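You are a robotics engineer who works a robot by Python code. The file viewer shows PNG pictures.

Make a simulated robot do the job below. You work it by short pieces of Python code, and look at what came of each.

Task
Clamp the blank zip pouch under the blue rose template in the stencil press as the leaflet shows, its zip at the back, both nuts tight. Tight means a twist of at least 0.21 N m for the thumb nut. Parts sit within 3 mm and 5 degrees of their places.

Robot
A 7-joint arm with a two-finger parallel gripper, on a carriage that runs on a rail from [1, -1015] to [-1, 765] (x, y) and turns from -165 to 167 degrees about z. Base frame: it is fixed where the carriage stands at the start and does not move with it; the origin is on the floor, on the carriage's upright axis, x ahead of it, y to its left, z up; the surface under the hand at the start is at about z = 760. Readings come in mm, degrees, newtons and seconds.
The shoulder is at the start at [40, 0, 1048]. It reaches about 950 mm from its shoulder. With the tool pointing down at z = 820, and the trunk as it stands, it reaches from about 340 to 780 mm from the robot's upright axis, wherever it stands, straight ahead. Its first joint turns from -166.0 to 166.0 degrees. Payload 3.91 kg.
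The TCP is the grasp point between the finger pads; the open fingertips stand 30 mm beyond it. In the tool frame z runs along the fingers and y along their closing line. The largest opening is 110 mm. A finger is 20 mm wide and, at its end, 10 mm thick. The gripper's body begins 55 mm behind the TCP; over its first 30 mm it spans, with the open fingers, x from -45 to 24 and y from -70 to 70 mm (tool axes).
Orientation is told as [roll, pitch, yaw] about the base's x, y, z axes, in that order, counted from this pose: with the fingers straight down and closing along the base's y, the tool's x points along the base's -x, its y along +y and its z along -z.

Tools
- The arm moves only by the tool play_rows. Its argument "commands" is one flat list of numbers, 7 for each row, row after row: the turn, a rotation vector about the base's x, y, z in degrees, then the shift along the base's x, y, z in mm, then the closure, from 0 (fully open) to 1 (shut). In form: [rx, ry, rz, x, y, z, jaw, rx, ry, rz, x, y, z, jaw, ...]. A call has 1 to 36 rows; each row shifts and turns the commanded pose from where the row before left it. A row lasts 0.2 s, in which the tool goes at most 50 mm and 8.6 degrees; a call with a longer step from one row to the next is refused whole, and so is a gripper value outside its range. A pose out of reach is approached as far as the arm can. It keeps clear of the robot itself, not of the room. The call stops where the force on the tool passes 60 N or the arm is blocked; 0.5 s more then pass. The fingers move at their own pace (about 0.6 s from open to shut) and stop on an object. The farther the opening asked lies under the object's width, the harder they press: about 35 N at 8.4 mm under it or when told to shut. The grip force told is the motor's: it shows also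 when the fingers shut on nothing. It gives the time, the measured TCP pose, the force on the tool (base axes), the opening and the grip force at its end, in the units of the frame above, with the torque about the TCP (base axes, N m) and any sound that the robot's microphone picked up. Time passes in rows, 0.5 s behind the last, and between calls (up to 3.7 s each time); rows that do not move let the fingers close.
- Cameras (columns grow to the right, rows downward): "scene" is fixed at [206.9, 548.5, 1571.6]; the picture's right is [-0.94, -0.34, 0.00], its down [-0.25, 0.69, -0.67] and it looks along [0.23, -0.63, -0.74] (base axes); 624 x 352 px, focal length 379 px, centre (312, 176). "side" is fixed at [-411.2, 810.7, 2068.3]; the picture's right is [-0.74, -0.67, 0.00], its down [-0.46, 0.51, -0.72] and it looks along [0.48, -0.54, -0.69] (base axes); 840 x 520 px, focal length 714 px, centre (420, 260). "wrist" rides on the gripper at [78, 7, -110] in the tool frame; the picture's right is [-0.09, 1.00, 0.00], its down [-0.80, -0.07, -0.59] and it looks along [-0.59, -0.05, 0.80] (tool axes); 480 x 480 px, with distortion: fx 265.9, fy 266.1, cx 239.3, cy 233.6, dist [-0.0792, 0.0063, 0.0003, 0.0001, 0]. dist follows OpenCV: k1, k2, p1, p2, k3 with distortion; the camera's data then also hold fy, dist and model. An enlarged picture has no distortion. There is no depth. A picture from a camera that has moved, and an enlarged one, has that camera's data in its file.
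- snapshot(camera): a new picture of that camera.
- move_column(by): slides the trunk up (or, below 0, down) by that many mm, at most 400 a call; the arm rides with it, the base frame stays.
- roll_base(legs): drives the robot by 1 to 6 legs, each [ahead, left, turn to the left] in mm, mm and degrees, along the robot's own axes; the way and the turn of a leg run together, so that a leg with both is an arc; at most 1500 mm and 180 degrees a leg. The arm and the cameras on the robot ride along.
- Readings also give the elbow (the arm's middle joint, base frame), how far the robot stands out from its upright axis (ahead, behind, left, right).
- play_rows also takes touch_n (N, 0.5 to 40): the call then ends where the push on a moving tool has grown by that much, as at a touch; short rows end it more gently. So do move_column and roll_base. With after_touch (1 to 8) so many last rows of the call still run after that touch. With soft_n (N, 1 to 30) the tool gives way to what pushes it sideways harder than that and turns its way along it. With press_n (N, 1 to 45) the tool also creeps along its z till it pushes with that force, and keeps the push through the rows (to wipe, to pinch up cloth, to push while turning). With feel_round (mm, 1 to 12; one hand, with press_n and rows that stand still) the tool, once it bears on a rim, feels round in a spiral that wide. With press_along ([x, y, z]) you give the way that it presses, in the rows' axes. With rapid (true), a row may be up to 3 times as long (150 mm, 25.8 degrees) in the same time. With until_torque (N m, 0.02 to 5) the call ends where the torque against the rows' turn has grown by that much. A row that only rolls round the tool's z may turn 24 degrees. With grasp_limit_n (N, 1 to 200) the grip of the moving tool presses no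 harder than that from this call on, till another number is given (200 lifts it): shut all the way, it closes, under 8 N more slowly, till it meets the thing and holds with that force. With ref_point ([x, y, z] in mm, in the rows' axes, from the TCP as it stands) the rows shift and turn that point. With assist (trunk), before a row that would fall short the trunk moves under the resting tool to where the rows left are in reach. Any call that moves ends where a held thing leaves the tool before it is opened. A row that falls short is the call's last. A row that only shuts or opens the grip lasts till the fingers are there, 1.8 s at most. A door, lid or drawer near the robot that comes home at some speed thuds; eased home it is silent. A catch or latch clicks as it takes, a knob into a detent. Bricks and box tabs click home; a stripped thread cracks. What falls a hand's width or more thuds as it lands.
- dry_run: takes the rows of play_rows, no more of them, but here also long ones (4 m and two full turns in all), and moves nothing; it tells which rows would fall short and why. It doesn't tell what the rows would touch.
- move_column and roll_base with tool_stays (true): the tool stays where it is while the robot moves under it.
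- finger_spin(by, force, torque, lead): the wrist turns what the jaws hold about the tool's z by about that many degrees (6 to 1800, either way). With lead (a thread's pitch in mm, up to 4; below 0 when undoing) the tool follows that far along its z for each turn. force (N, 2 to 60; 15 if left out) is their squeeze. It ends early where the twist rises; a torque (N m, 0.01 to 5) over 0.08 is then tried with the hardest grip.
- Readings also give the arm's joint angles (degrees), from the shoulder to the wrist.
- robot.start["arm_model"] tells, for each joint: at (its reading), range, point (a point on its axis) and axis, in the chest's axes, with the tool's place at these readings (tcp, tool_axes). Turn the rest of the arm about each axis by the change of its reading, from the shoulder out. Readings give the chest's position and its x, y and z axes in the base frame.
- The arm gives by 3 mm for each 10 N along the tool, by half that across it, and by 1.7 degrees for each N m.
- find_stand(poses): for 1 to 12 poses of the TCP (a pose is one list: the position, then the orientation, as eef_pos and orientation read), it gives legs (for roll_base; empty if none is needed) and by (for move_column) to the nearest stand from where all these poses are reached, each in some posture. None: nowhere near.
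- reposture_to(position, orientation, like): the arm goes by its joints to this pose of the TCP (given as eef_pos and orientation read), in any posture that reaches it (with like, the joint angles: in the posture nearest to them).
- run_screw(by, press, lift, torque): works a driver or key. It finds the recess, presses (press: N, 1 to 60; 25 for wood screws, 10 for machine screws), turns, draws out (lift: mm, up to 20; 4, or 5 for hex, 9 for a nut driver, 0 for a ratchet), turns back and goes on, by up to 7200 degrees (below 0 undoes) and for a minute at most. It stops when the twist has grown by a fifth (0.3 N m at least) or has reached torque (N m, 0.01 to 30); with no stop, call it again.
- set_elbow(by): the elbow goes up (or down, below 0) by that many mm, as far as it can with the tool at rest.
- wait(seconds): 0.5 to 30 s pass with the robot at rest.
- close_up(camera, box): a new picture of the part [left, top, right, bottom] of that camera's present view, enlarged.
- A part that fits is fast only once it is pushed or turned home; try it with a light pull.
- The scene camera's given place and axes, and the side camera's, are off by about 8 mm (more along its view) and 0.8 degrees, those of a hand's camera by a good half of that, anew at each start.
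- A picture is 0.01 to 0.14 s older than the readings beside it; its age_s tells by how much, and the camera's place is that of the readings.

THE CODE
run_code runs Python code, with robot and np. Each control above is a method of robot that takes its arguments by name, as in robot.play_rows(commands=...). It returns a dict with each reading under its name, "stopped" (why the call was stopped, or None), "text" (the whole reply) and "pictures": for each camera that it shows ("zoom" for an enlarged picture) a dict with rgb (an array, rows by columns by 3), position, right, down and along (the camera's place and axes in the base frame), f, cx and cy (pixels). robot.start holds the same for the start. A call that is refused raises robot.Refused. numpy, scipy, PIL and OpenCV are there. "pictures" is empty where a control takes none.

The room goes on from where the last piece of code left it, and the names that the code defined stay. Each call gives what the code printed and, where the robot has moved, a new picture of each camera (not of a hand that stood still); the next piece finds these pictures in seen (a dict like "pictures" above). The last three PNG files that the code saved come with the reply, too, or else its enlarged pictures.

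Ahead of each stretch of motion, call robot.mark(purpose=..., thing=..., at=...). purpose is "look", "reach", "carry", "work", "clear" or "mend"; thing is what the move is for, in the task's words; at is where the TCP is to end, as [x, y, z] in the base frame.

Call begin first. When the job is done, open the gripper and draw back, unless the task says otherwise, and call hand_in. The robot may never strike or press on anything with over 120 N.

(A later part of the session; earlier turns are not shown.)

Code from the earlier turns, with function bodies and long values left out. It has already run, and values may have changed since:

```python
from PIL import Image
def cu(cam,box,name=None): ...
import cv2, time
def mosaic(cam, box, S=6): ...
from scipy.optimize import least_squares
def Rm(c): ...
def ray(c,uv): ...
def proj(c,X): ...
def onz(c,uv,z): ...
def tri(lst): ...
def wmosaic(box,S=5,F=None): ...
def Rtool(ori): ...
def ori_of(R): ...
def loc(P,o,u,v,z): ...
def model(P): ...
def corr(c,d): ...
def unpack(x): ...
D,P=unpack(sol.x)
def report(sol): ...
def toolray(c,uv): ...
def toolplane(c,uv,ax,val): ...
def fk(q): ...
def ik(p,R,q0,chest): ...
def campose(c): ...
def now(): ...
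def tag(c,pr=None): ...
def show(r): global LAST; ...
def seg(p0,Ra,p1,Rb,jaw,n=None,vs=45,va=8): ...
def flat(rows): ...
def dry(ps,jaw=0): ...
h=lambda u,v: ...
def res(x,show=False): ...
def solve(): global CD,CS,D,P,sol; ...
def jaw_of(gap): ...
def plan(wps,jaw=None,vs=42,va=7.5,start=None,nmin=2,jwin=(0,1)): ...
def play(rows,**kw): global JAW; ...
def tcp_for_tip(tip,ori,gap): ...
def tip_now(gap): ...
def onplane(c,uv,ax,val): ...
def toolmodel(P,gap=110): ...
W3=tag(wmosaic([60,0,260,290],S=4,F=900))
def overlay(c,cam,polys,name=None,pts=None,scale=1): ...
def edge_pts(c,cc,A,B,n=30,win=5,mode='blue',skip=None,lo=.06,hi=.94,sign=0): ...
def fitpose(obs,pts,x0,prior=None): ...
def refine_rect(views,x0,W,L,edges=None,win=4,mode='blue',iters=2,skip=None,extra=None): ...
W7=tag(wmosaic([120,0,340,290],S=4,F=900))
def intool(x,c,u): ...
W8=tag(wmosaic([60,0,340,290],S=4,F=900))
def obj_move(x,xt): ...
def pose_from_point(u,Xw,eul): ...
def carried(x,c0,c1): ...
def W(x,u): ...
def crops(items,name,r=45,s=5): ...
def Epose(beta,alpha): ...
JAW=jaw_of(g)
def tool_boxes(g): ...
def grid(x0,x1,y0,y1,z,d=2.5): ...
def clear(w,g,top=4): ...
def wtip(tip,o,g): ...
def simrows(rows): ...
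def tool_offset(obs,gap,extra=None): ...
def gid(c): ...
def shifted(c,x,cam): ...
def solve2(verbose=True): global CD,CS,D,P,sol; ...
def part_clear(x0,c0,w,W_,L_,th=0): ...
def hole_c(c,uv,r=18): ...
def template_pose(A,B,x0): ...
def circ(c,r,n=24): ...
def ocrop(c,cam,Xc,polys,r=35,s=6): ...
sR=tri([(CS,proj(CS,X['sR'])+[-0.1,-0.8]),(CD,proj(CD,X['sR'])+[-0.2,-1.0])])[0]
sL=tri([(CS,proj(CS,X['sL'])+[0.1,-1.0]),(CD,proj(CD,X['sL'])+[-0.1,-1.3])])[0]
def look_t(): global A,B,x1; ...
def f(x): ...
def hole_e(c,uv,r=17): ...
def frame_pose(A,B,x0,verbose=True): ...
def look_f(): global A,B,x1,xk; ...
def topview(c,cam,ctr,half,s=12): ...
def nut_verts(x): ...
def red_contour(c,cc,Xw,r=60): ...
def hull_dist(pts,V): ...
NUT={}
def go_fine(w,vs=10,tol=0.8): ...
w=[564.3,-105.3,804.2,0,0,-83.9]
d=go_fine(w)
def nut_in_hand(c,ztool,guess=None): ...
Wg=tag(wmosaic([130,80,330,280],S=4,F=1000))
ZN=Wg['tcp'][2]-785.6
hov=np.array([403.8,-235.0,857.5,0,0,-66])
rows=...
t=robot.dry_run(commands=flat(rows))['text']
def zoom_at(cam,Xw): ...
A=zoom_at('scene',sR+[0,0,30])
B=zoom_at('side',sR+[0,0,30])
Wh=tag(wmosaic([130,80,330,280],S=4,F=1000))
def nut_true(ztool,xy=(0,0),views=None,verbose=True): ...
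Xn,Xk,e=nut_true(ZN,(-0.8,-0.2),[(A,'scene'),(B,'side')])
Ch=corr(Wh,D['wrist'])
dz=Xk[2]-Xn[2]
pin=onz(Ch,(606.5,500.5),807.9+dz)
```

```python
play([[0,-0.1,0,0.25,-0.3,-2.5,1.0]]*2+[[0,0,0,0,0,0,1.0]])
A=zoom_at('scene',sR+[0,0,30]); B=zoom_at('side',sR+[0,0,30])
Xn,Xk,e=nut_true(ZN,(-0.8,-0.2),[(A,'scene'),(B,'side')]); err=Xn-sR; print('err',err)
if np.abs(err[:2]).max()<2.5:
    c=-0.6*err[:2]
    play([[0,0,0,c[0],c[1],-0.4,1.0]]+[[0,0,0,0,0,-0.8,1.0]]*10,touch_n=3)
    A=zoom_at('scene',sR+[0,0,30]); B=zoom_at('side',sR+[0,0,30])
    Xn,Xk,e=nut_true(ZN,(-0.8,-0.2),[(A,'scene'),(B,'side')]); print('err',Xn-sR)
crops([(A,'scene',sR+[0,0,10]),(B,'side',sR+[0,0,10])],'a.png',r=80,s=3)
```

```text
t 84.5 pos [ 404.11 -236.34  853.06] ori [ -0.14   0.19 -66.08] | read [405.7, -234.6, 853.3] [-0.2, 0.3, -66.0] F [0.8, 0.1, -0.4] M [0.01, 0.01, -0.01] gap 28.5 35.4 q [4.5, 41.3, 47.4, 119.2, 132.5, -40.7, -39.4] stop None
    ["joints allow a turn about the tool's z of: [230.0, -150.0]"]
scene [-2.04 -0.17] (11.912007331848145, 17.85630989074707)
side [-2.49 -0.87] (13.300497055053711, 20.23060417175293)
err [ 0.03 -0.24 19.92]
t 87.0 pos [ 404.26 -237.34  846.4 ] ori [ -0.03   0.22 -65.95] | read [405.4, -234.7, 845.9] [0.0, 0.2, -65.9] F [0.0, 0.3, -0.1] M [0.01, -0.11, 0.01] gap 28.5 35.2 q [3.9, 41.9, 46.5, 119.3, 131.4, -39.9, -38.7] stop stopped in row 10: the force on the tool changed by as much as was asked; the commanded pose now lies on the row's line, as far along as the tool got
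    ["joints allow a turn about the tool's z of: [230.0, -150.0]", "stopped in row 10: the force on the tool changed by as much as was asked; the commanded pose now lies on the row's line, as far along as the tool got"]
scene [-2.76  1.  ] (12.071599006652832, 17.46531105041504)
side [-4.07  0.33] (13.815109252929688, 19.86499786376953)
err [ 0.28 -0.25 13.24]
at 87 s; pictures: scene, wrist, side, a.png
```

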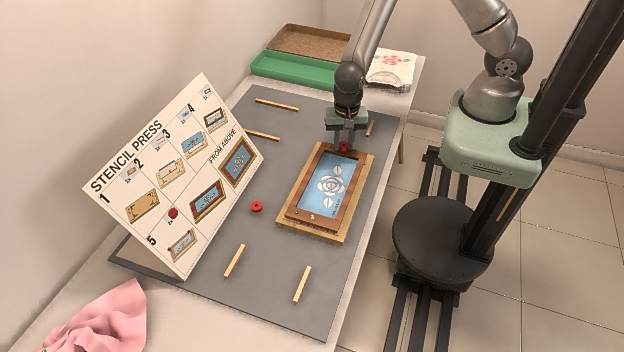

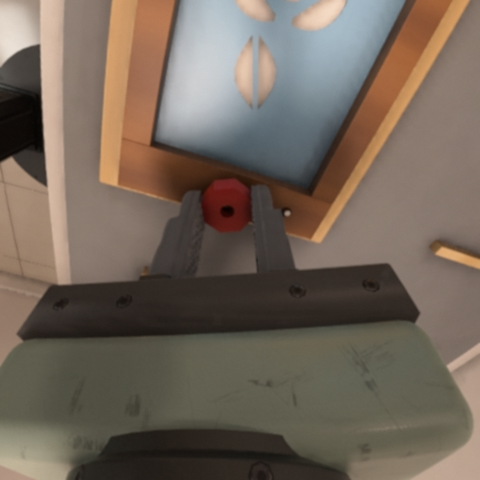

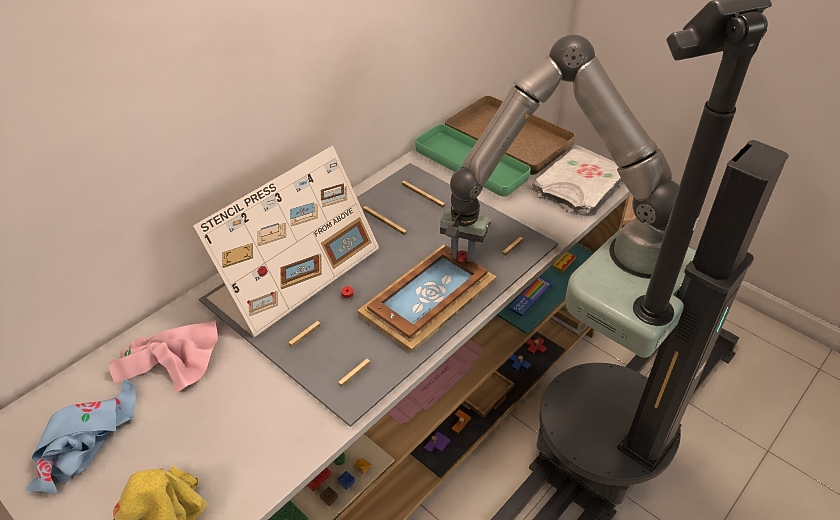

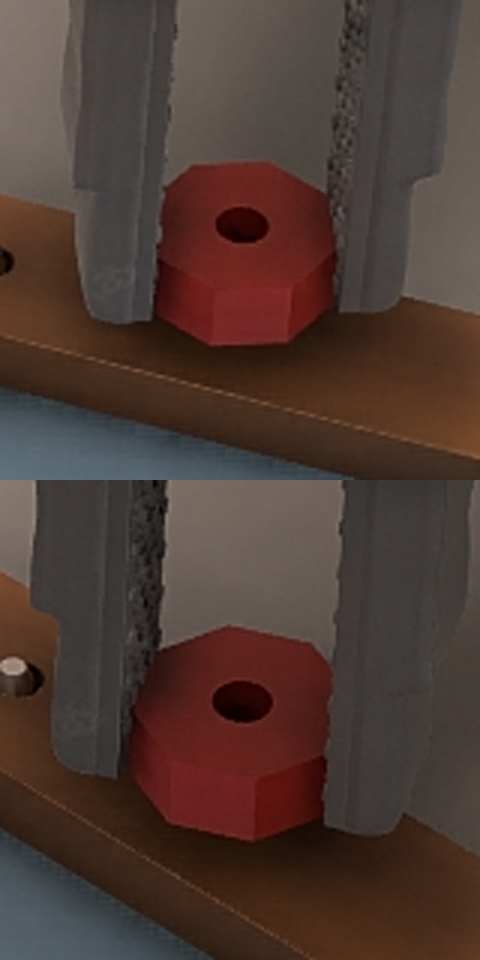

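```python
robot.mark(purpose="work",thing="first thumb nut",at=[404,-237,840])
r=robot.finger_spin(by=720,lead=1.25,torque=0.3); show(r); JAW=jaw_of(r['finger_gap'])
A=zoom_at('scene',sR+[0,0,30]); B=zoom_at('side',sR+[0,0,30])
crops([(A,'scene',sR+[0,0,10]),(B,'side',sR+[0,0,10])],'a.png',r=80,s=3)
Wh=tag(wmosaic([130,80,330,280],S=4,F=1000)); Image.fromarray(Wh['rgb']).save('b.png'); print(nut_in_hand(Wh,ZN))
Xn,Xk,e=nut_true(ZN,(0,0),[(A,'scene'),(B,'side')]); print('err',Xn-sR)
```

```text
t 112.6 pos [ 405.07 -234.04  843.05] ori [ -0.38   0.15 113.24] | read [404.6, -234.8, 843.5] [-0.3, 0.1, 113.3] F [-0.6, 0.0, 0.0] M [0.04, -0.03, -0.02] gap 45.0 0.1 q [-13.2, 34.7, 25.0, 119.5, 151.9, -31.2, 125.4] stop None
    ['mean force: [0.04, 0.15, 0.08]', 'fingers rolled: 720.0', 'strokes: 5']
(array([385.56, 519.61]), (44.714500427246094, 56.03281021118164), array([-0.8 , -0.4 , 19.47]))
scene [ 2.36 -5.  ] (11.998185157775879, 17.591917037963867)
side [ 4.43 -4.66] (13.599437713623047, 19.92792510986328)
err [-0.13 -0.26 10.74]
at 113 s; pictures: scene, wrist, side, a.png, b.png
```

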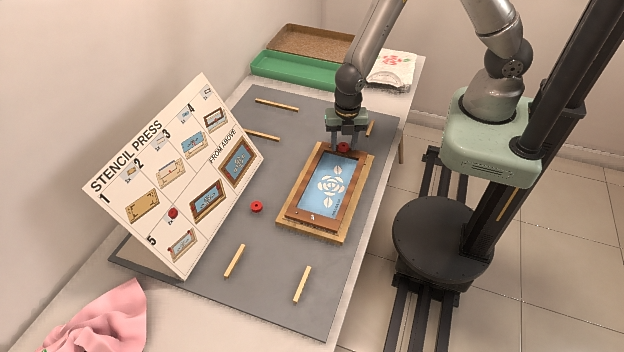

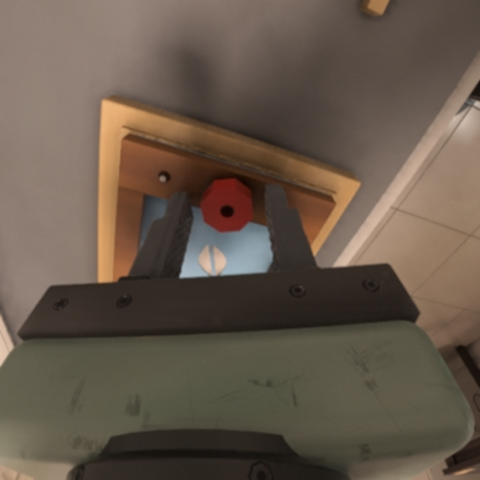

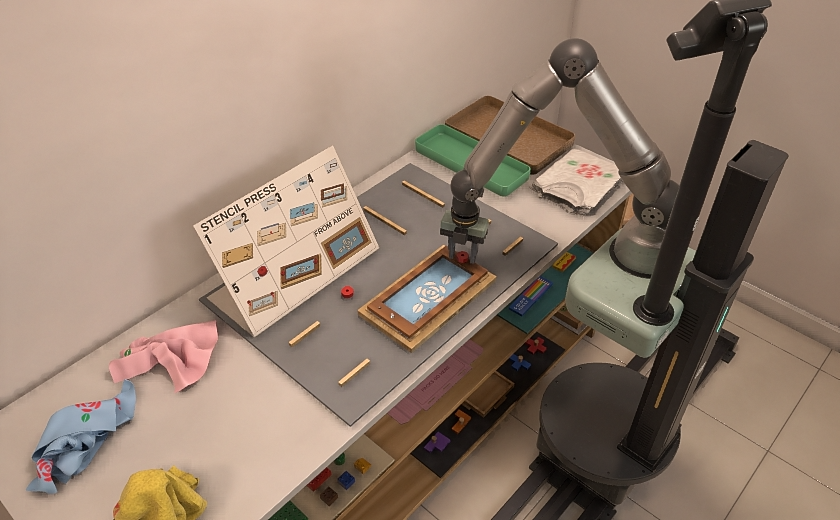

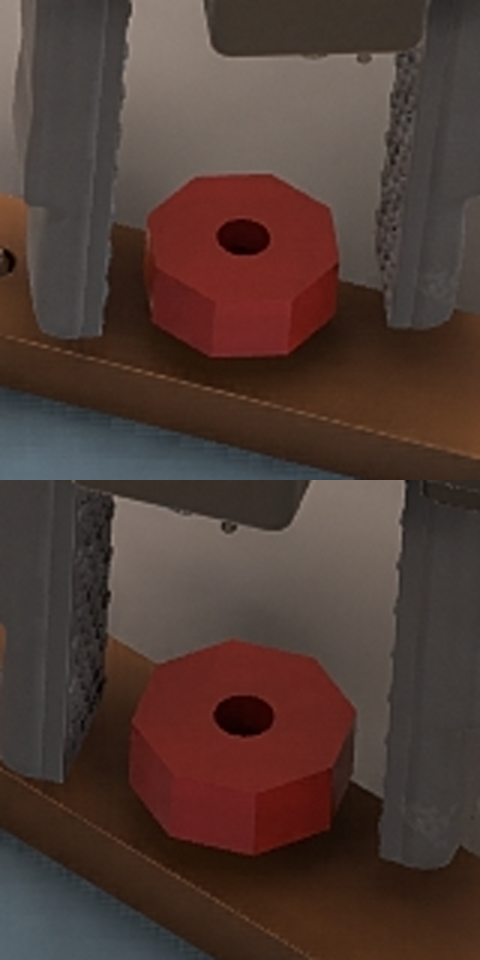

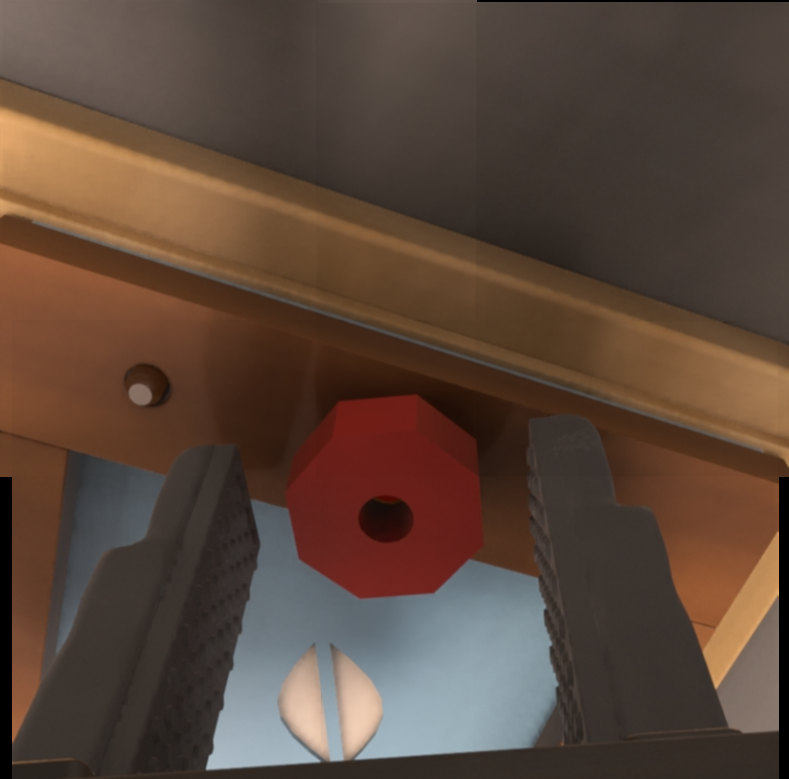

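```python
r=robot.finger_spin(by=1500,lead=1.25,torque=0.3); show(r); JAW=jaw_of(r['finger_gap'])
A=zoom_at('scene',sR+[0,0,30]); B=zoom_at('side',sR+[0,0,30])
crops([(A,'scene',sR+[0,0,10]),(B,'side',sR+[0,0,10])],'a.png',r=80,s=3)
Wh=tag(wmosaic([130,80,330,280],S=4,F=1000)); Image.fromarray(Wh['rgb']).save('b.png'); print(nut_in_hand(Wh,ZN))
```

```text
t 147.6 pos [ 404.1  -234.02  840.85] ori [ -0.01   0.4  135.33] | read [403.8, -235.5, 840.0] [0.1, 0.4, 135.4] F [-0.3, 0.3, 0.2] M [0.02, 0.0, -0.02] gap 45.3 0.0 q [-7.7, 36.9, 31.9, 119.4, 143.8, -33.3, 110.4] stop the twist at the wrist rose to the torque asked for
    ['mean force: [-0.39, 0.0, -0.17]', 'fingers rolled: 728.0', 'strokes: 6', 'stopped: the twist at the wrist rose to the torque asked for']
(array([386.7 , 523.57]), (45.34150314331055, 55.535064697265625), array([-1.55, -0.31, 19.47]))
at 148 s; pictures: scene, wrist, side, a.png, b.png
```

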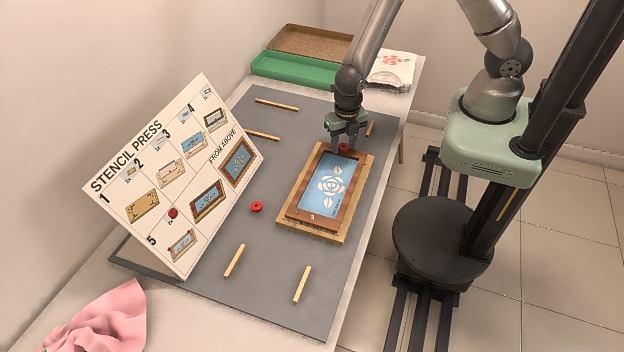

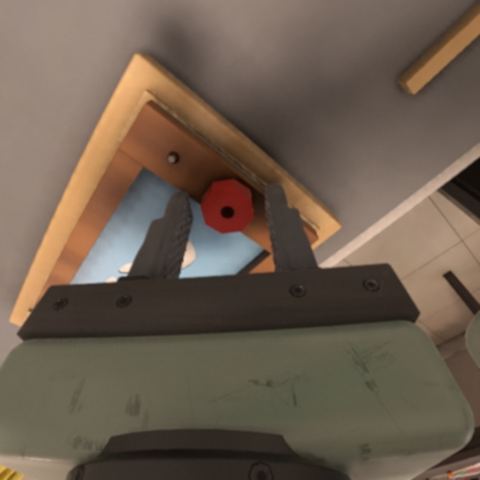

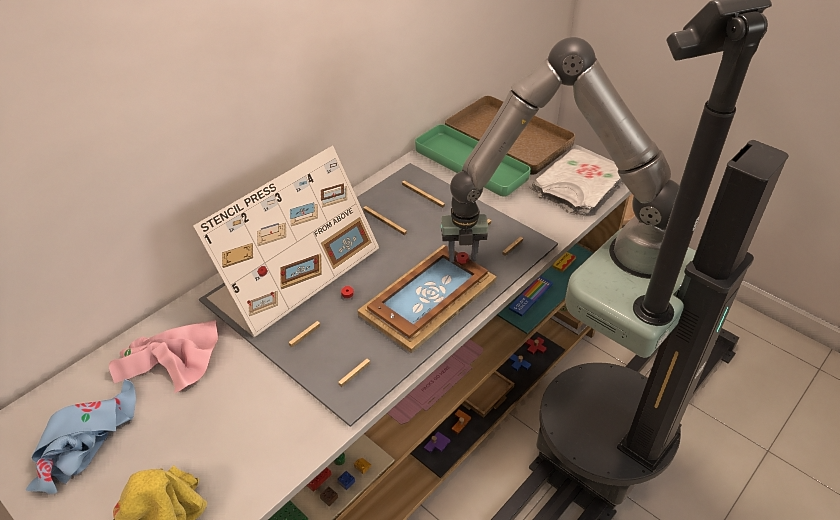

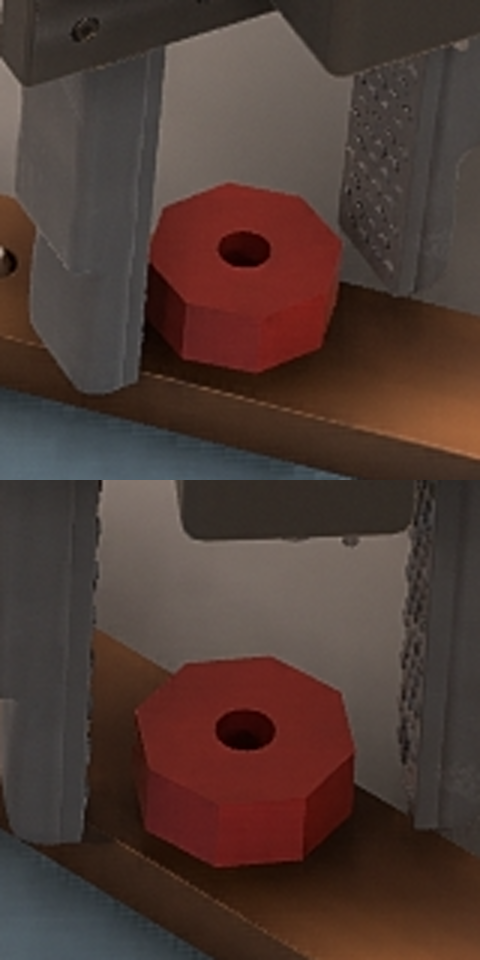

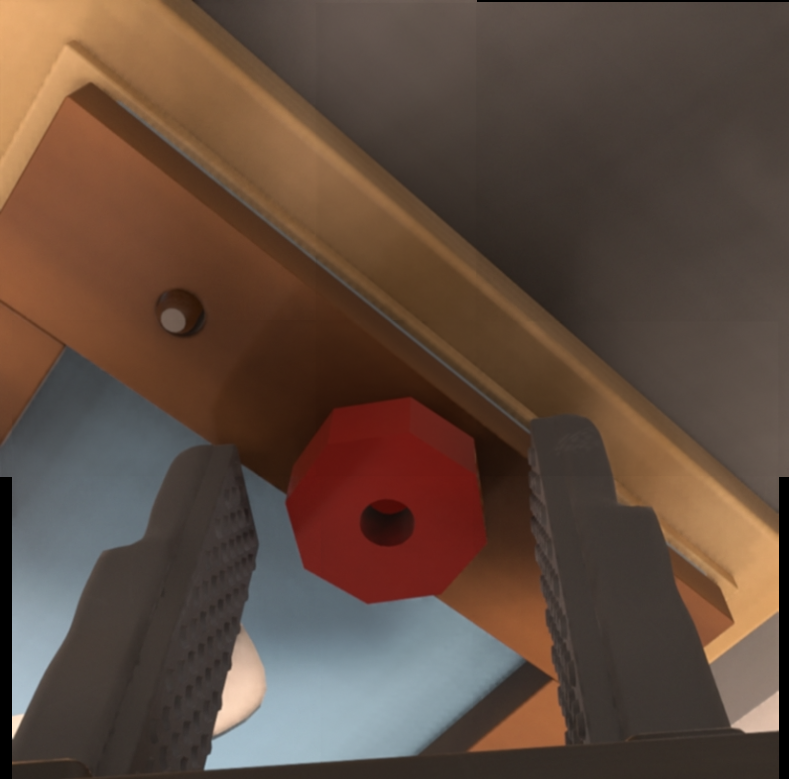

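```python
Xn,Xk,e=nut_true(ZN,(0,0),[(A,'scene'),(B,'side')]); print('nut top',Xn,Xn-sR); XNR=Xn
Ch=corr(Wh,D['wrist'])
# wrist view: heights relative to the pin top, using the known plan positions
def f(x):
    o=x[:3]; r=list(proj(Ch,o+[42,0.15,0])-[172.7,320.3])+list(proj(Ch,o+[0,0,x[3]])-[386.7,523.6])
    r+=list(proj(Ch,o+[70+x[5],-15.75+x[6],x[4]])-[67,97])+list(proj(Ch,o+[-70+x[5],-16.25+x[6],x[4]])-[734,622])+list(proj(Ch,o+[42+x[5],0.15+x[6],x[4]])-[180.5,313])
    return r
s=least_squares(f,[404,-234,808,14,-3.5,0,0]); print(s.x,s.fun,'nut top over frame top',s.x[3]-s.x[4])
ims=[]
for c,n in((W3,'nR'),(W7,'nR'),(W8,'nR')):
    cc=corr(c,D['wrist']); u,v=np.round(proj(cc,NUT[n][:3]-[0,0,8])).astype(int); im=np.pad(c['rgb'],((60,60),(60,60),(0,0)))[v:v+120,u:u+120]
    print('mm/px',((NUT[n][:3]-cc['position'])@cc['along'])/cc['f']/4,'elev',np.degrees(np.arcsin((cc['position'][2]-778)/np.linalg.norm(NUT[n][:3]-cc['position']))))
    ims.append(np.rot90(cv2.resize((255*(im/255.)**.6).astype(np.uint8),None,fx=4,fy=4,interpolation=cv2.INTER_CUBIC)))
Image.fromarray(np.hstack(ims)).save('a.png')
```

```text
scene [ 0.95 -4.71] (11.996682167053223, 17.519081115722656)
side [ 3.08 -4.62] (13.450878143310547, 20.0875244140625)
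nut top [ 404.51 -236.48  822.28] [-0.48 -0.26  8.2 ]
[ 404.09 -233.89  808.68   14.86   -3.43   -0.52   -0.16] [-0.   -0.    0.    0.   -0.67  0.31  0.62 -1.16  0.25  0.59] nut top over frame top 18.291489625735032
mm/px 0.1434236256901106 elev 10.810189249649987
mm/px 0.12962082388717533 elev 13.14320960649921
mm/px 0.0894871949699989 elev 22.370877504570814
at 148 s; pictures: a.png
```

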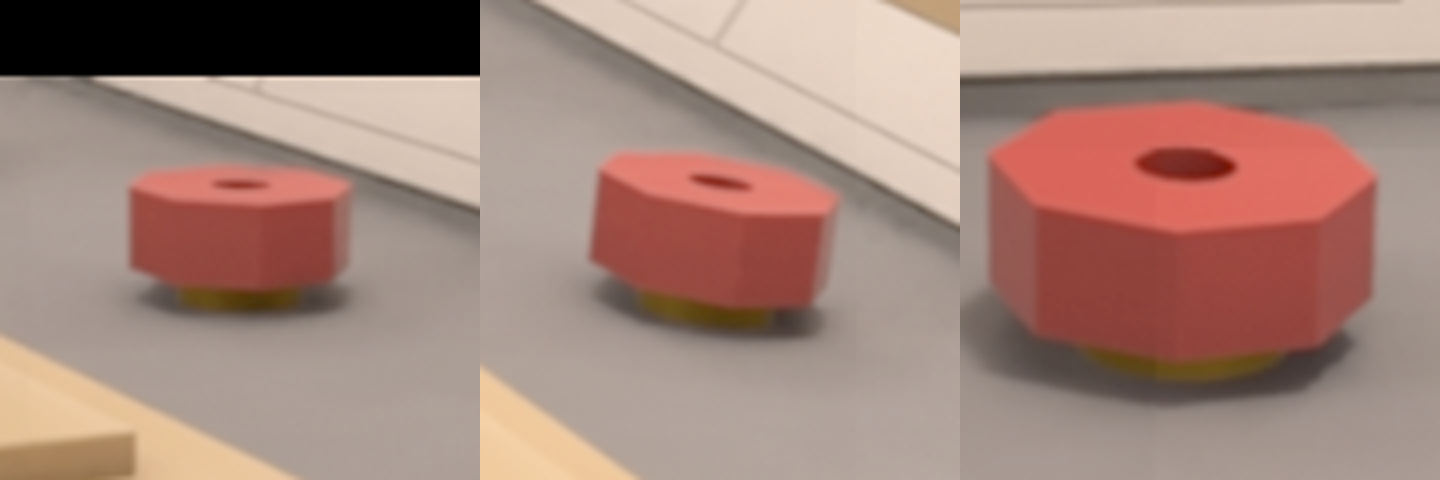

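```python
robot.mark(purpose="reach",thing="second thumb nut",at=[560,24,805])
rows=plan([[405,-232,872,0,0,135],[490,-100,878,0,0,110],[556,18,862,0,0,88],[559.5,25.5,828,0,0,86]],jaw=jaw_of(48),vs=36)
print([clear(w,gg,1)[0] for w,gg in simrows(rows)][-4:])
t=robot.dry_run(commands=flat(rows+[[0,0,0,0,0,-24,1]]))['text']; print(len(rows),t)
if 'every row' in t:
    play(rows)
    Wn=tag(wmosaic([130,80,330,280],S=4,F=1000)); Image.fromarray(Wn['rgb']).save('a.png')
    A=tag(mosaic('scene',[210,115,410,255])); B=tag(mosaic('side',[310,220,520,360]))
    Image.fromarray(A['rgb']).save('b.png'); Image.fromarray(B['rgb']).save('c.png')
```

```text
[(57.3, 'base', 'upend'), (55.8, 'base', 'upend'), (42.9, 'base', 'upend'), (29.5, 'mat', 'lowend')]
12 every row is in reach
t 150.4 pos [562.12  25.24 829.57] ori [ 0.1   0.3  86.23] | read [560.8, 25.6, 828.9] [0.1, 0.3, 86.4] F [0.0, 0.2, 0.1] M [0.0, -0.02, 0.02] gap 48.5 0.1 q [-33.8, 76.6, 36.0, 36.2, 143.5, -74.2, 148.8] stop None
    ["joints allow a turn about the tool's z of: [20.0, -320.0]"]
at 150 s; pictures: scene, wrist, side, a.png, b.png, c.png
```

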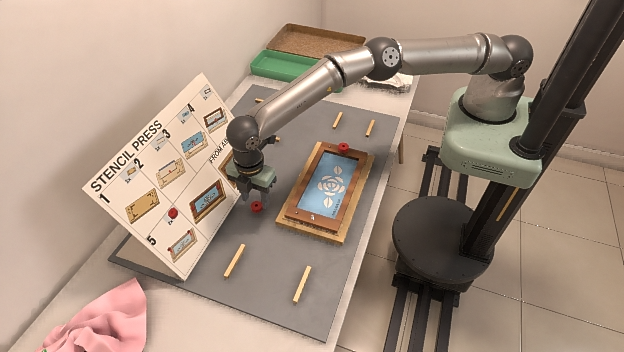

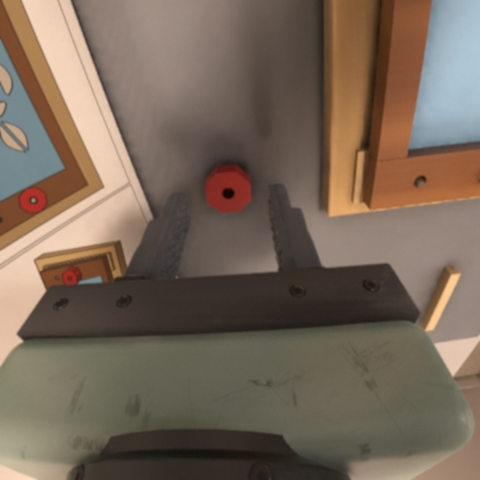

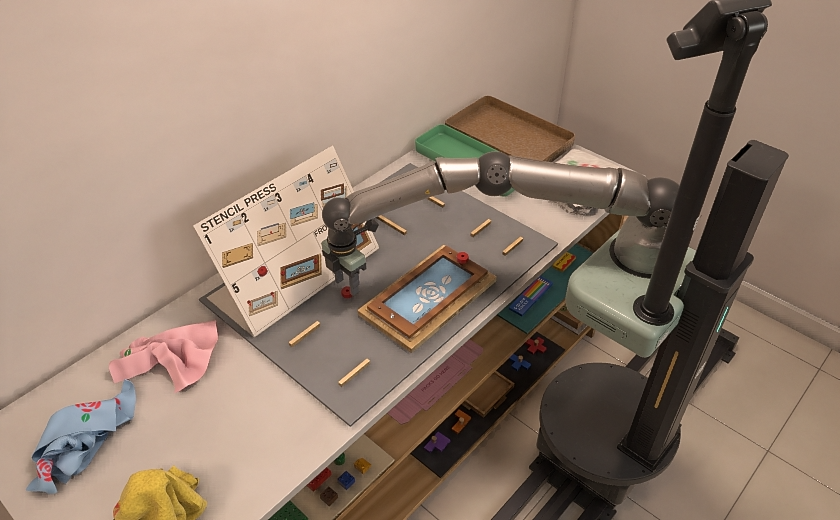

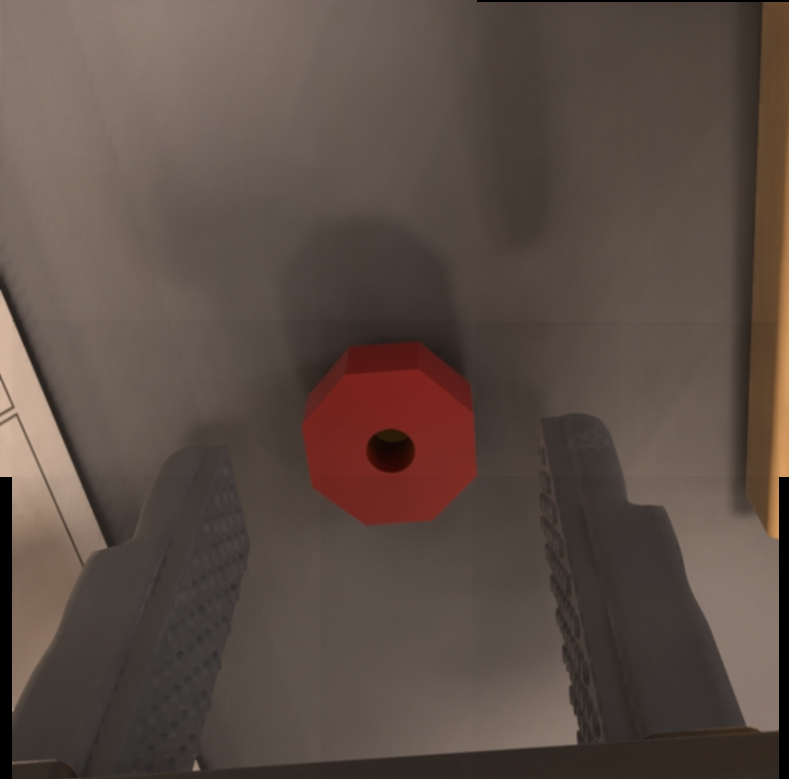

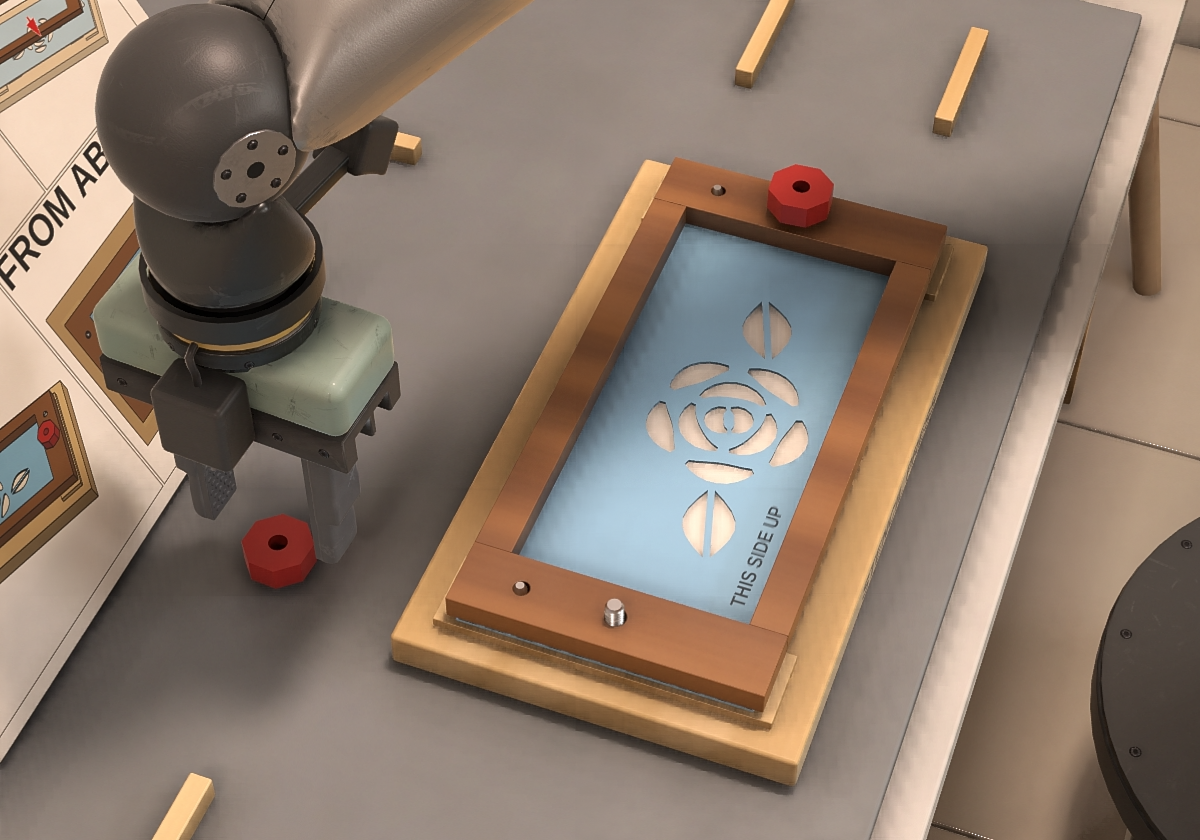

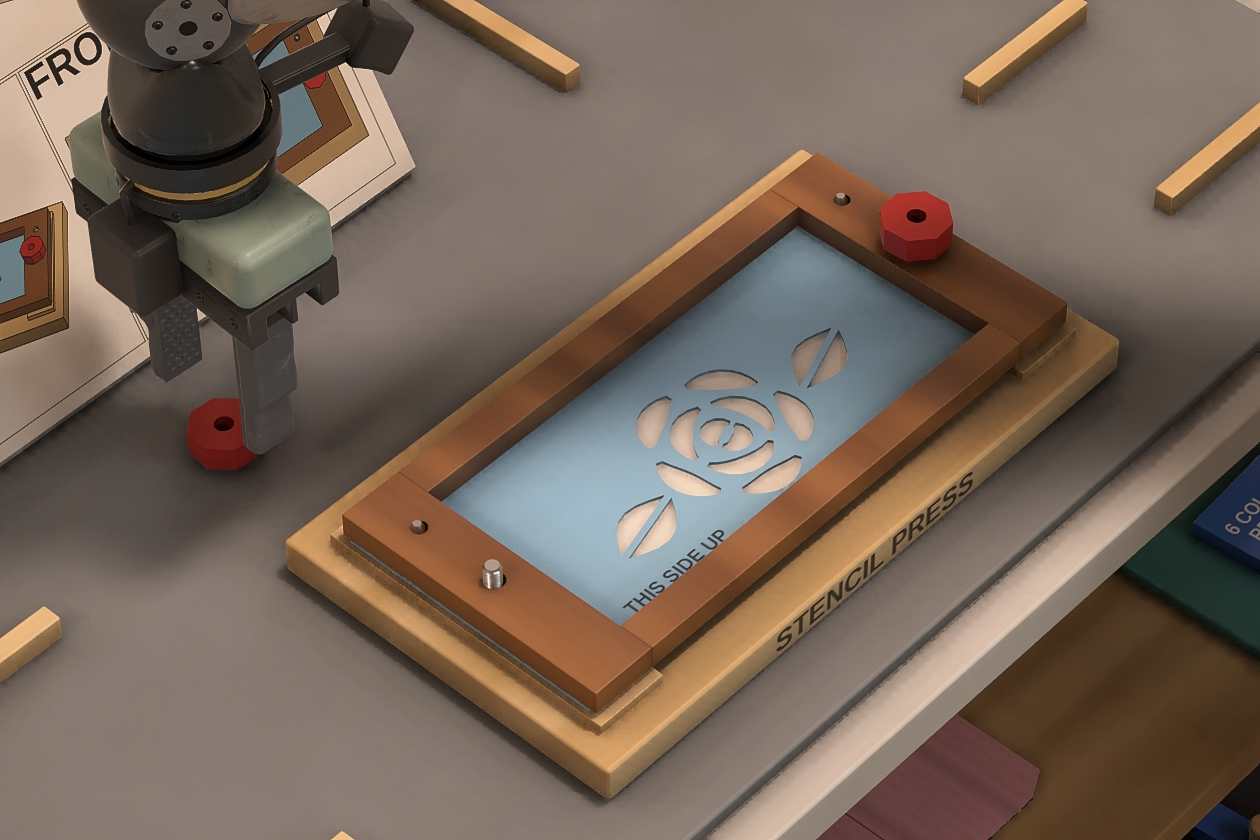

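```python
Cn=corr(Wn,D['wrist']); hc,dia=hole_e(Wn,(390,450),r=32)
V=[(346,374),(420,369),(472,409),(477,471),(433,520),(366,525),(313,488),(303,428)]
zs=np.arange(782,790,.1); af=[(lambda Q:np.linalg.norm(Q-Q.mean(0),axis=1).mean()*2*np.cos(np.radians(22.5)))(np.array([onz(Cn,v,z) for v in V])) for z in zs]
zn=zs[np.argmin(np.abs(np.array(af)-29.92))]; zn=0.5*(zn+785.8); Xr=onz(Cn,hc,zn); print(zn,Xr)
w=[Xr[0],Xr[1],zn+19,0,0,86]
d=go_fine(w); print(d)
Wg=tag(wmosaic([130,80,330,280],S=4,F=1000)); ZN=Wg['tcp'][2]-zn; uv,dia,nt=nut_in_hand(Wg,ZN); print(nt)
d=Rtool(Wg['ori'])@[nt[0],nt[1],0]
rows=([[0,0,0]+list(d*0.55)+[JAW],[0,0,0,0,0,0,JAW]] if abs(nt[0])>1.1 else [])+[[0,0,0,0,0,0,1.0]]
play(rows)
Wg=tag(wmosaic([130,80,330,280],S=4,F=1000)); Image.fromarray(Wg['rgb']).save('a.png')
ZN=Wg['tcp'][2]-zn; print(ZN,nut_in_hand(Wg,ZN))
```

```text
785.5500000000004 [562.62  26.52 785.55]
t 151.5 pos [561.35  25.1  803.25] ori [-0.11 -0.17 85.74] | read [561.4, 24.9, 803.1] [0.0, -0.3, 86.0] F [0.1, -0.1, 1.1] M [0.0, 0.05, 0.0] gap 48.5 0.0 q [-33.8, 78.3, 35.7, 36.8, 143.0, -71.5, 149.7] stop None
    ["joints allow a turn about the tool's z of: [20.0, -330.0]"]
[1.27 1.42 1.3 ]
[-0.05 -0.93 17.7 ]
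t 152.1 pos [561.38  24.92 802.96] ori [-0.13 -0.18 85.74] | read [561.4, 24.7, 802.8] [0.0, -0.3, 86.0] F [-1.0, -0.3, -0.5] M [0.02, 0.0, 0.02] gap 28.6 34.8 q [-33.7, 78.3, 35.7, 36.8, 143.0, -71.5, 149.7] stop None
    ['mean force: [0.09, -0.55, 0.15]', "joints allow a turn about the tool's z of: [20.0, -330.0]"]
17.41410381213109 (array([385.79, 523.29]), (47.11360168457031, 55.24146270751953), array([-0.21, -0.23, 17.41]))
at 152 s; pictures: scene, wrist, side, a.png
```

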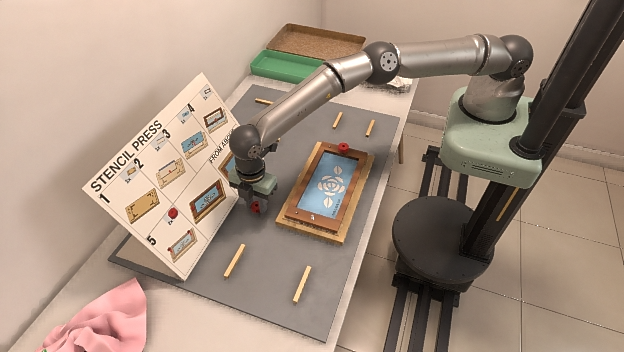

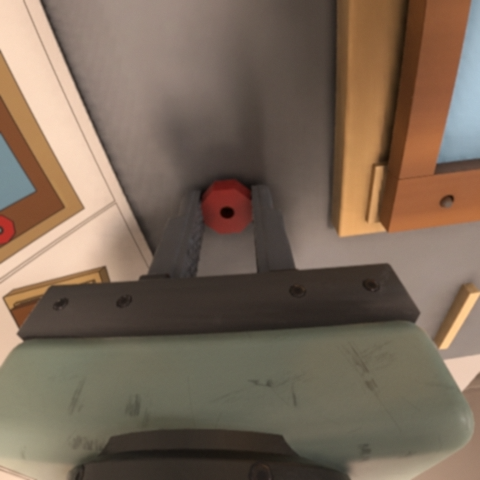

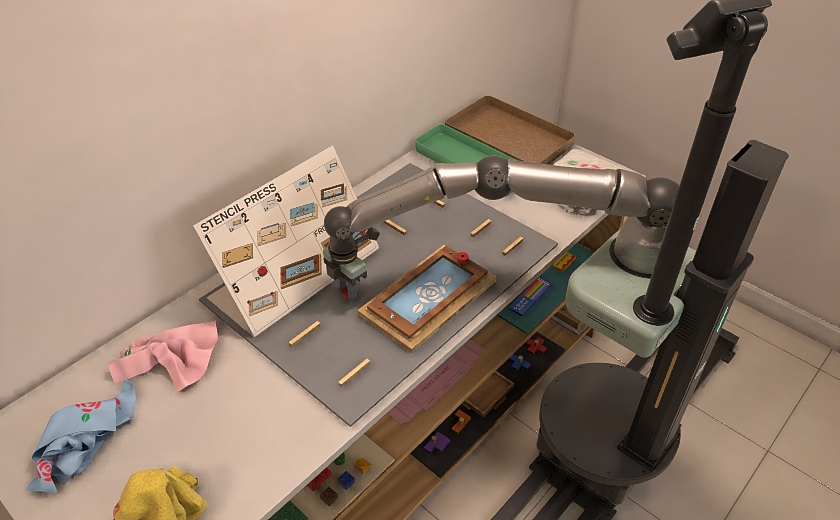

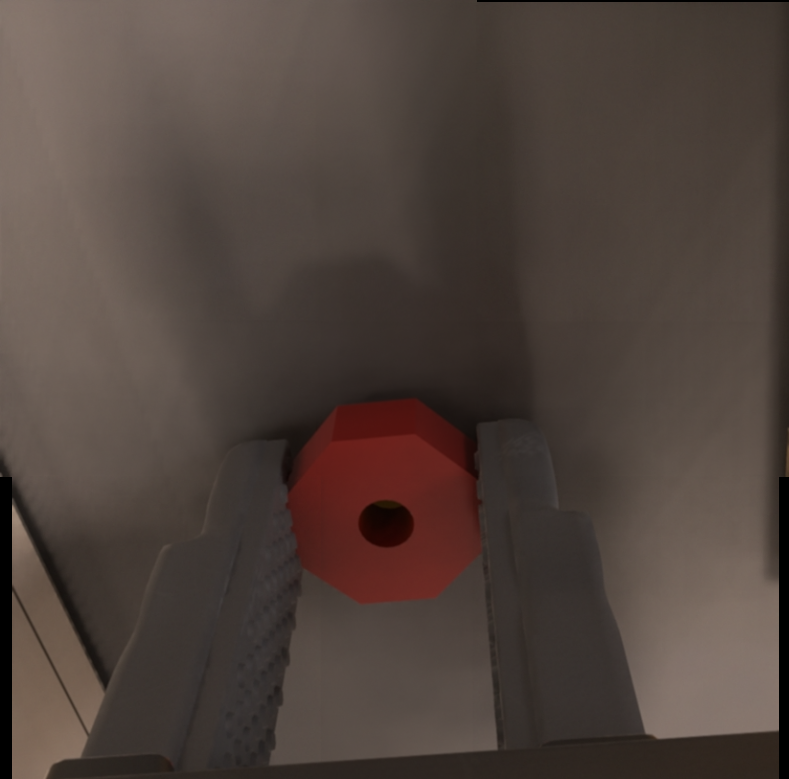

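```python
robot.mark(purpose="carry",thing="second thumb nut",at=[404,24,845])
hov=np.array([404.2,24.8,855.5,0,0,120])
rows=plan([[555,25,848,0,0,89],[480,25,868,0,0,105],[410,25,866,0,0,119],hov+[0,0,2,0,0,0]],vs=32)+[[0,0,0,0,0,-2,1.0]]
t=robot.dry_run(commands=flat(rows))['text']; print(len(rows),t)
if 'every row' in t: play(rows)
A=zoom_at('scene',sL+[0,0,30]); B=zoom_at('side',sL+[0,0,30])
crops([(A,'scene',sL+[0,0,10]),(B,'side',sL+[0,0,10])],'a.png',r=80,s=3)
Xn,Xk,e=nut_true(ZN,(-0.2,-0.2),[(A,'scene'),(B,'side')]); print(Xn,Xk,e,'err',Xn-sL)
```

```text
9 every row is in reach
t 154.3 pos [404.82  27.17 856.97] ori [ -0.1   -0.12 120.1 ] | read [404.8, 25.5, 856.0] [-0.1, 0.0, 120.1] F [0.5, -0.2, -1.1] M [0.01, -0.01, 0.04] gap 28.6 35.2 q [-29.8, 59.0, 42.7, 77.5, 137.7, -59.8, 139.9] stop None
    ["joints allow a turn about the tool's z of: [40.0, -320.0]"]
scene [ 4.21 -3.16] (16.96763038635254, 20.85883140563965)
side [ 6.37 -1.23] (15.993559837341309, 22.017961502075195)
[404.08  24.79 838.72] [404.9   27.49 839.56] [np.float64(0.008022117980895586), np.float64(0.008022117980658765)] err [ 0.04  0.88 24.35]
at 154 s; pictures: scene, wrist, side, a.png
```

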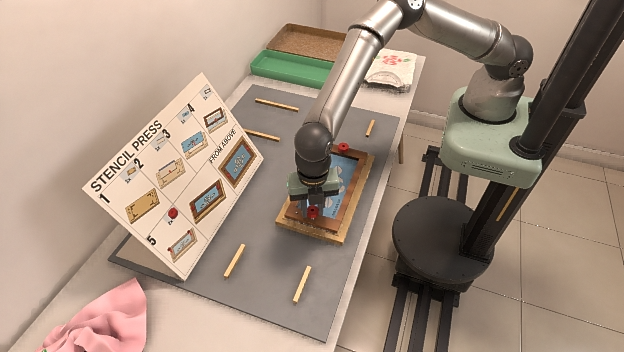

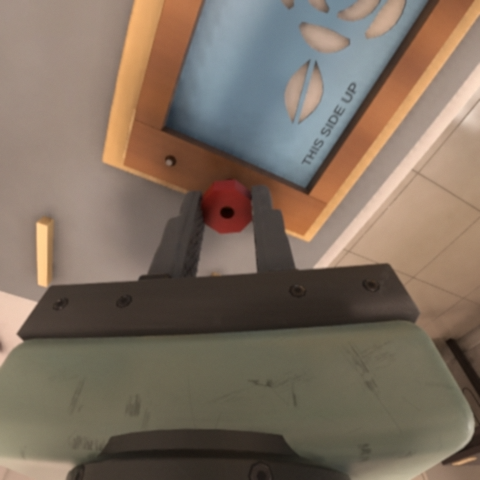

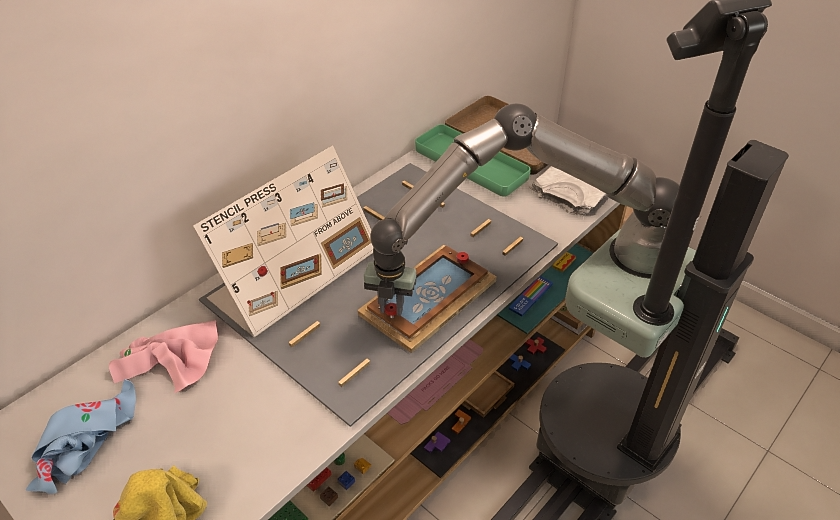

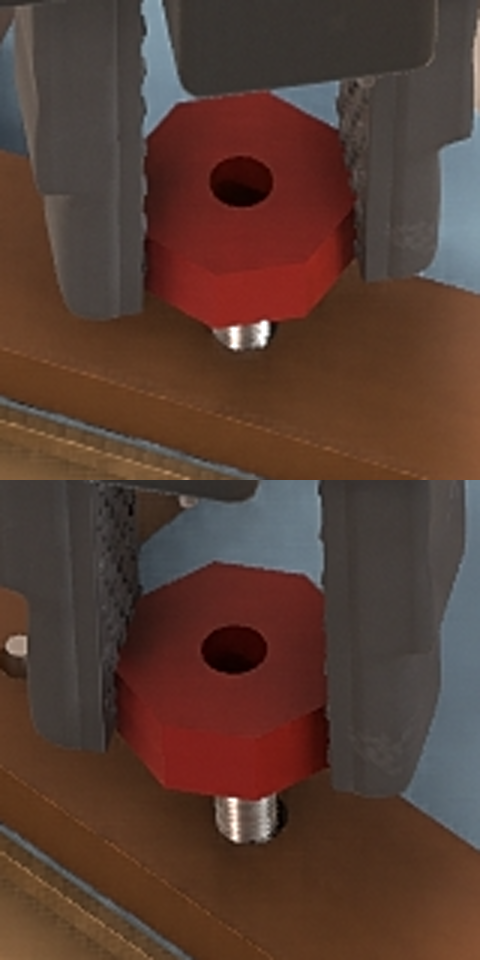

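```python
play([[0,0,0,0,-0.25,-2.5,1.0]]*2+[[0,0,0,0,0,0,1.0]])
A=zoom_at('scene',sL+[0,0,30]); B=zoom_at('side',sL+[0,0,30])
Xn,Xk,e=nut_true(ZN,(-0.2,-0.2),[(A,'scene'),(B,'side')]); err=Xn-sL; print('err',err)
if np.abs(err[:2]).max()<2.0:
    c=-0.6*err[:2]
    play([[0,0,0,c[0],c[1],-0.4,1.0]]+[[0,0,0,0,0,-0.8,1.0]]*10,touch_n=3)
    A=zoom_at('scene',sL+[0,0,30]); B=zoom_at('side',sL+[0,0,30])
    Xn,Xk,e=nut_true(ZN,(-0.2,-0.2),[(A,'scene'),(B,'side')]); print('err',Xn-sL)
crops([(A,'scene',sL+[0,0,10]),(B,'side',sL+[0,0,10])],'a.png',r=80,s=3)
```

```text
t 155.3 pos [404.46  25.95 851.56] ori [ -0.09   0.04 120.  ] | read [404.6, 26.2, 849.0] [-0.1, 0.0, 120.1] F [-0.4, 0.0, -0.6] M [-0.02, -0.02, 0.02] gap 28.6 35.2 q [-29.8, 59.4, 42.4, 77.7, 137.4, -59.2, 140.1] stop None
    ["joints allow a turn about the tool's z of: [40.0, -320.0]"]
scene [ 2.47 -2.12] (16.813392639160156, 20.85688591003418)
side [ 4.37 -0.81] (16.197940826416016, 21.556556701660156)
err [ 0.22  0.22 18.76]
t 157.6 pos [404.09  25.87 844.  ] ori [ -0.14   0.09 120.1 ] | read [404.6, 26.5, 845.0] [-0.2, 0.1, 120.1] F [-0.3, 0.4, -0.1] M [-0.01, -0.04, -0.01] gap 28.6 35.2 q [-30.0, 59.8, 42.1, 77.9, 137.1, -58.6, 140.3] stop stopped in row 9: the force on the tool changed by as much as was asked; the commanded pose now lies on the row's line, as far along as the tool got
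    ["joints allow a turn about the tool's z of: [40.0, -320.0]", "stopped in row 9: the force on the tool changed by as much as was asked; the commanded pose now lies on the row's line, as far along as the tool got"]
scene [ 3.08 -4.95] (16.699003219604492, 20.941482543945312)
side [ 4.89 -3.95] (16.03512954711914, 21.65683364868164)
err [-0.33 -0.04 13.01]
at 158 s; pictures: scene, wrist, side, a.png
```

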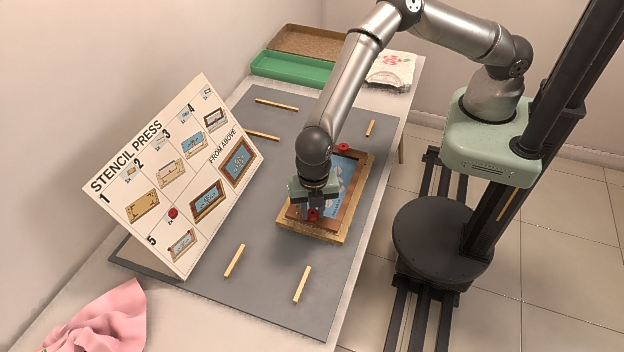

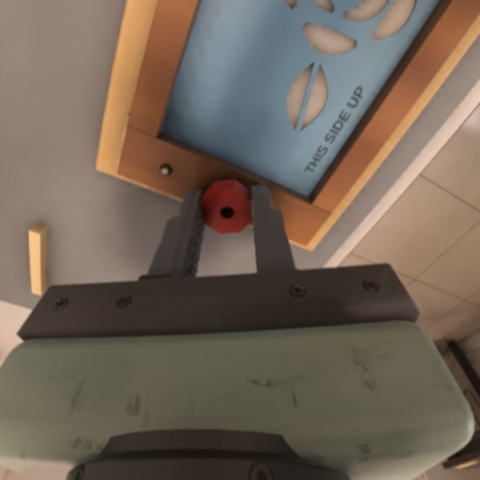

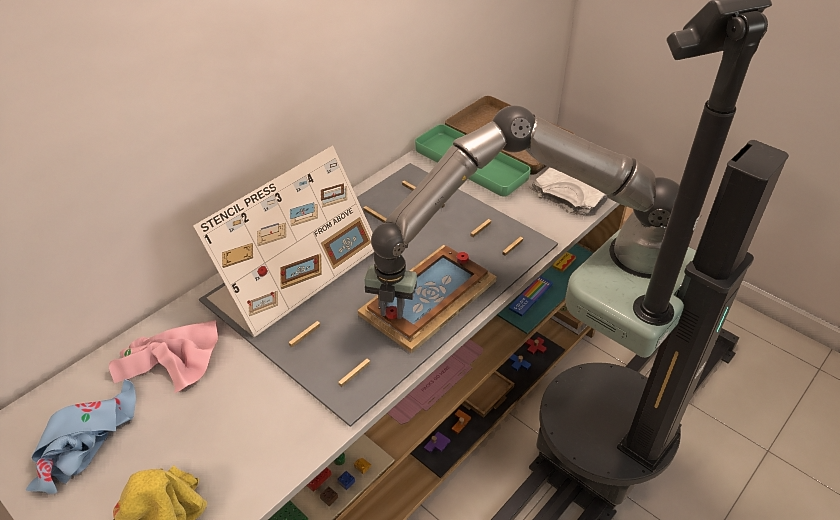

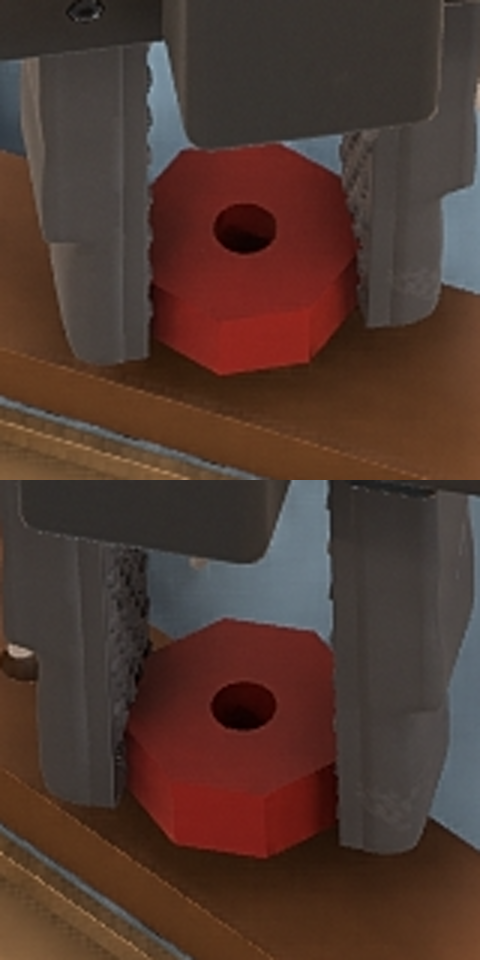

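```python
robot.mark(purpose="work",thing="second thumb nut",at=[404,25,839])
r=robot.finger_spin(by=1800,lead=1.25,torque=0.3); show(r); JAW=jaw_of(r['finger_gap'])
A=zoom_at('scene',sL+[0,0,30]); B=zoom_at('side',sL+[0,0,30])
crops([(A,'scene',sL+[0,0,10]),(B,'side',sL+[0,0,10])],'a.png',r=80,s=3)
Wh=tag(wmosaic([130,80,330,280],S=4,F=1000)); Image.fromarray(Wh['rgb']).save('b.png'); print(nut_in_hand(Wh,ZN))
```

```text
t 219.4 pos [403.66  26.68 839.8 ] ori [ -0.25  -0.84 143.21] | read [402.8, 24.5, 839.5] [-0.3, -1.0, 143.2] F [0.1, 0.7, -0.8] M [0.0, 0.05, -0.02] gap 45.5 0.1 q [-29.6, 60.0, 42.1, 78.3, 137.6, -57.5, 116.8] stop the twist at the wrist rose to the torque asked for
    ['mean force: [-0.09, -0.2, 0.07]', 'fingers rolled: 1439.0', 'strokes: 10', 'stopped: the twist at the wrist rose to the torque asked for']
(array([385.24, 517.13]), (46.75258255004883, 55.335208892822266), array([ 0.91, -0.18, 17.41]))
at 219 s; pictures: scene, wrist, side, a.png, b.png
```

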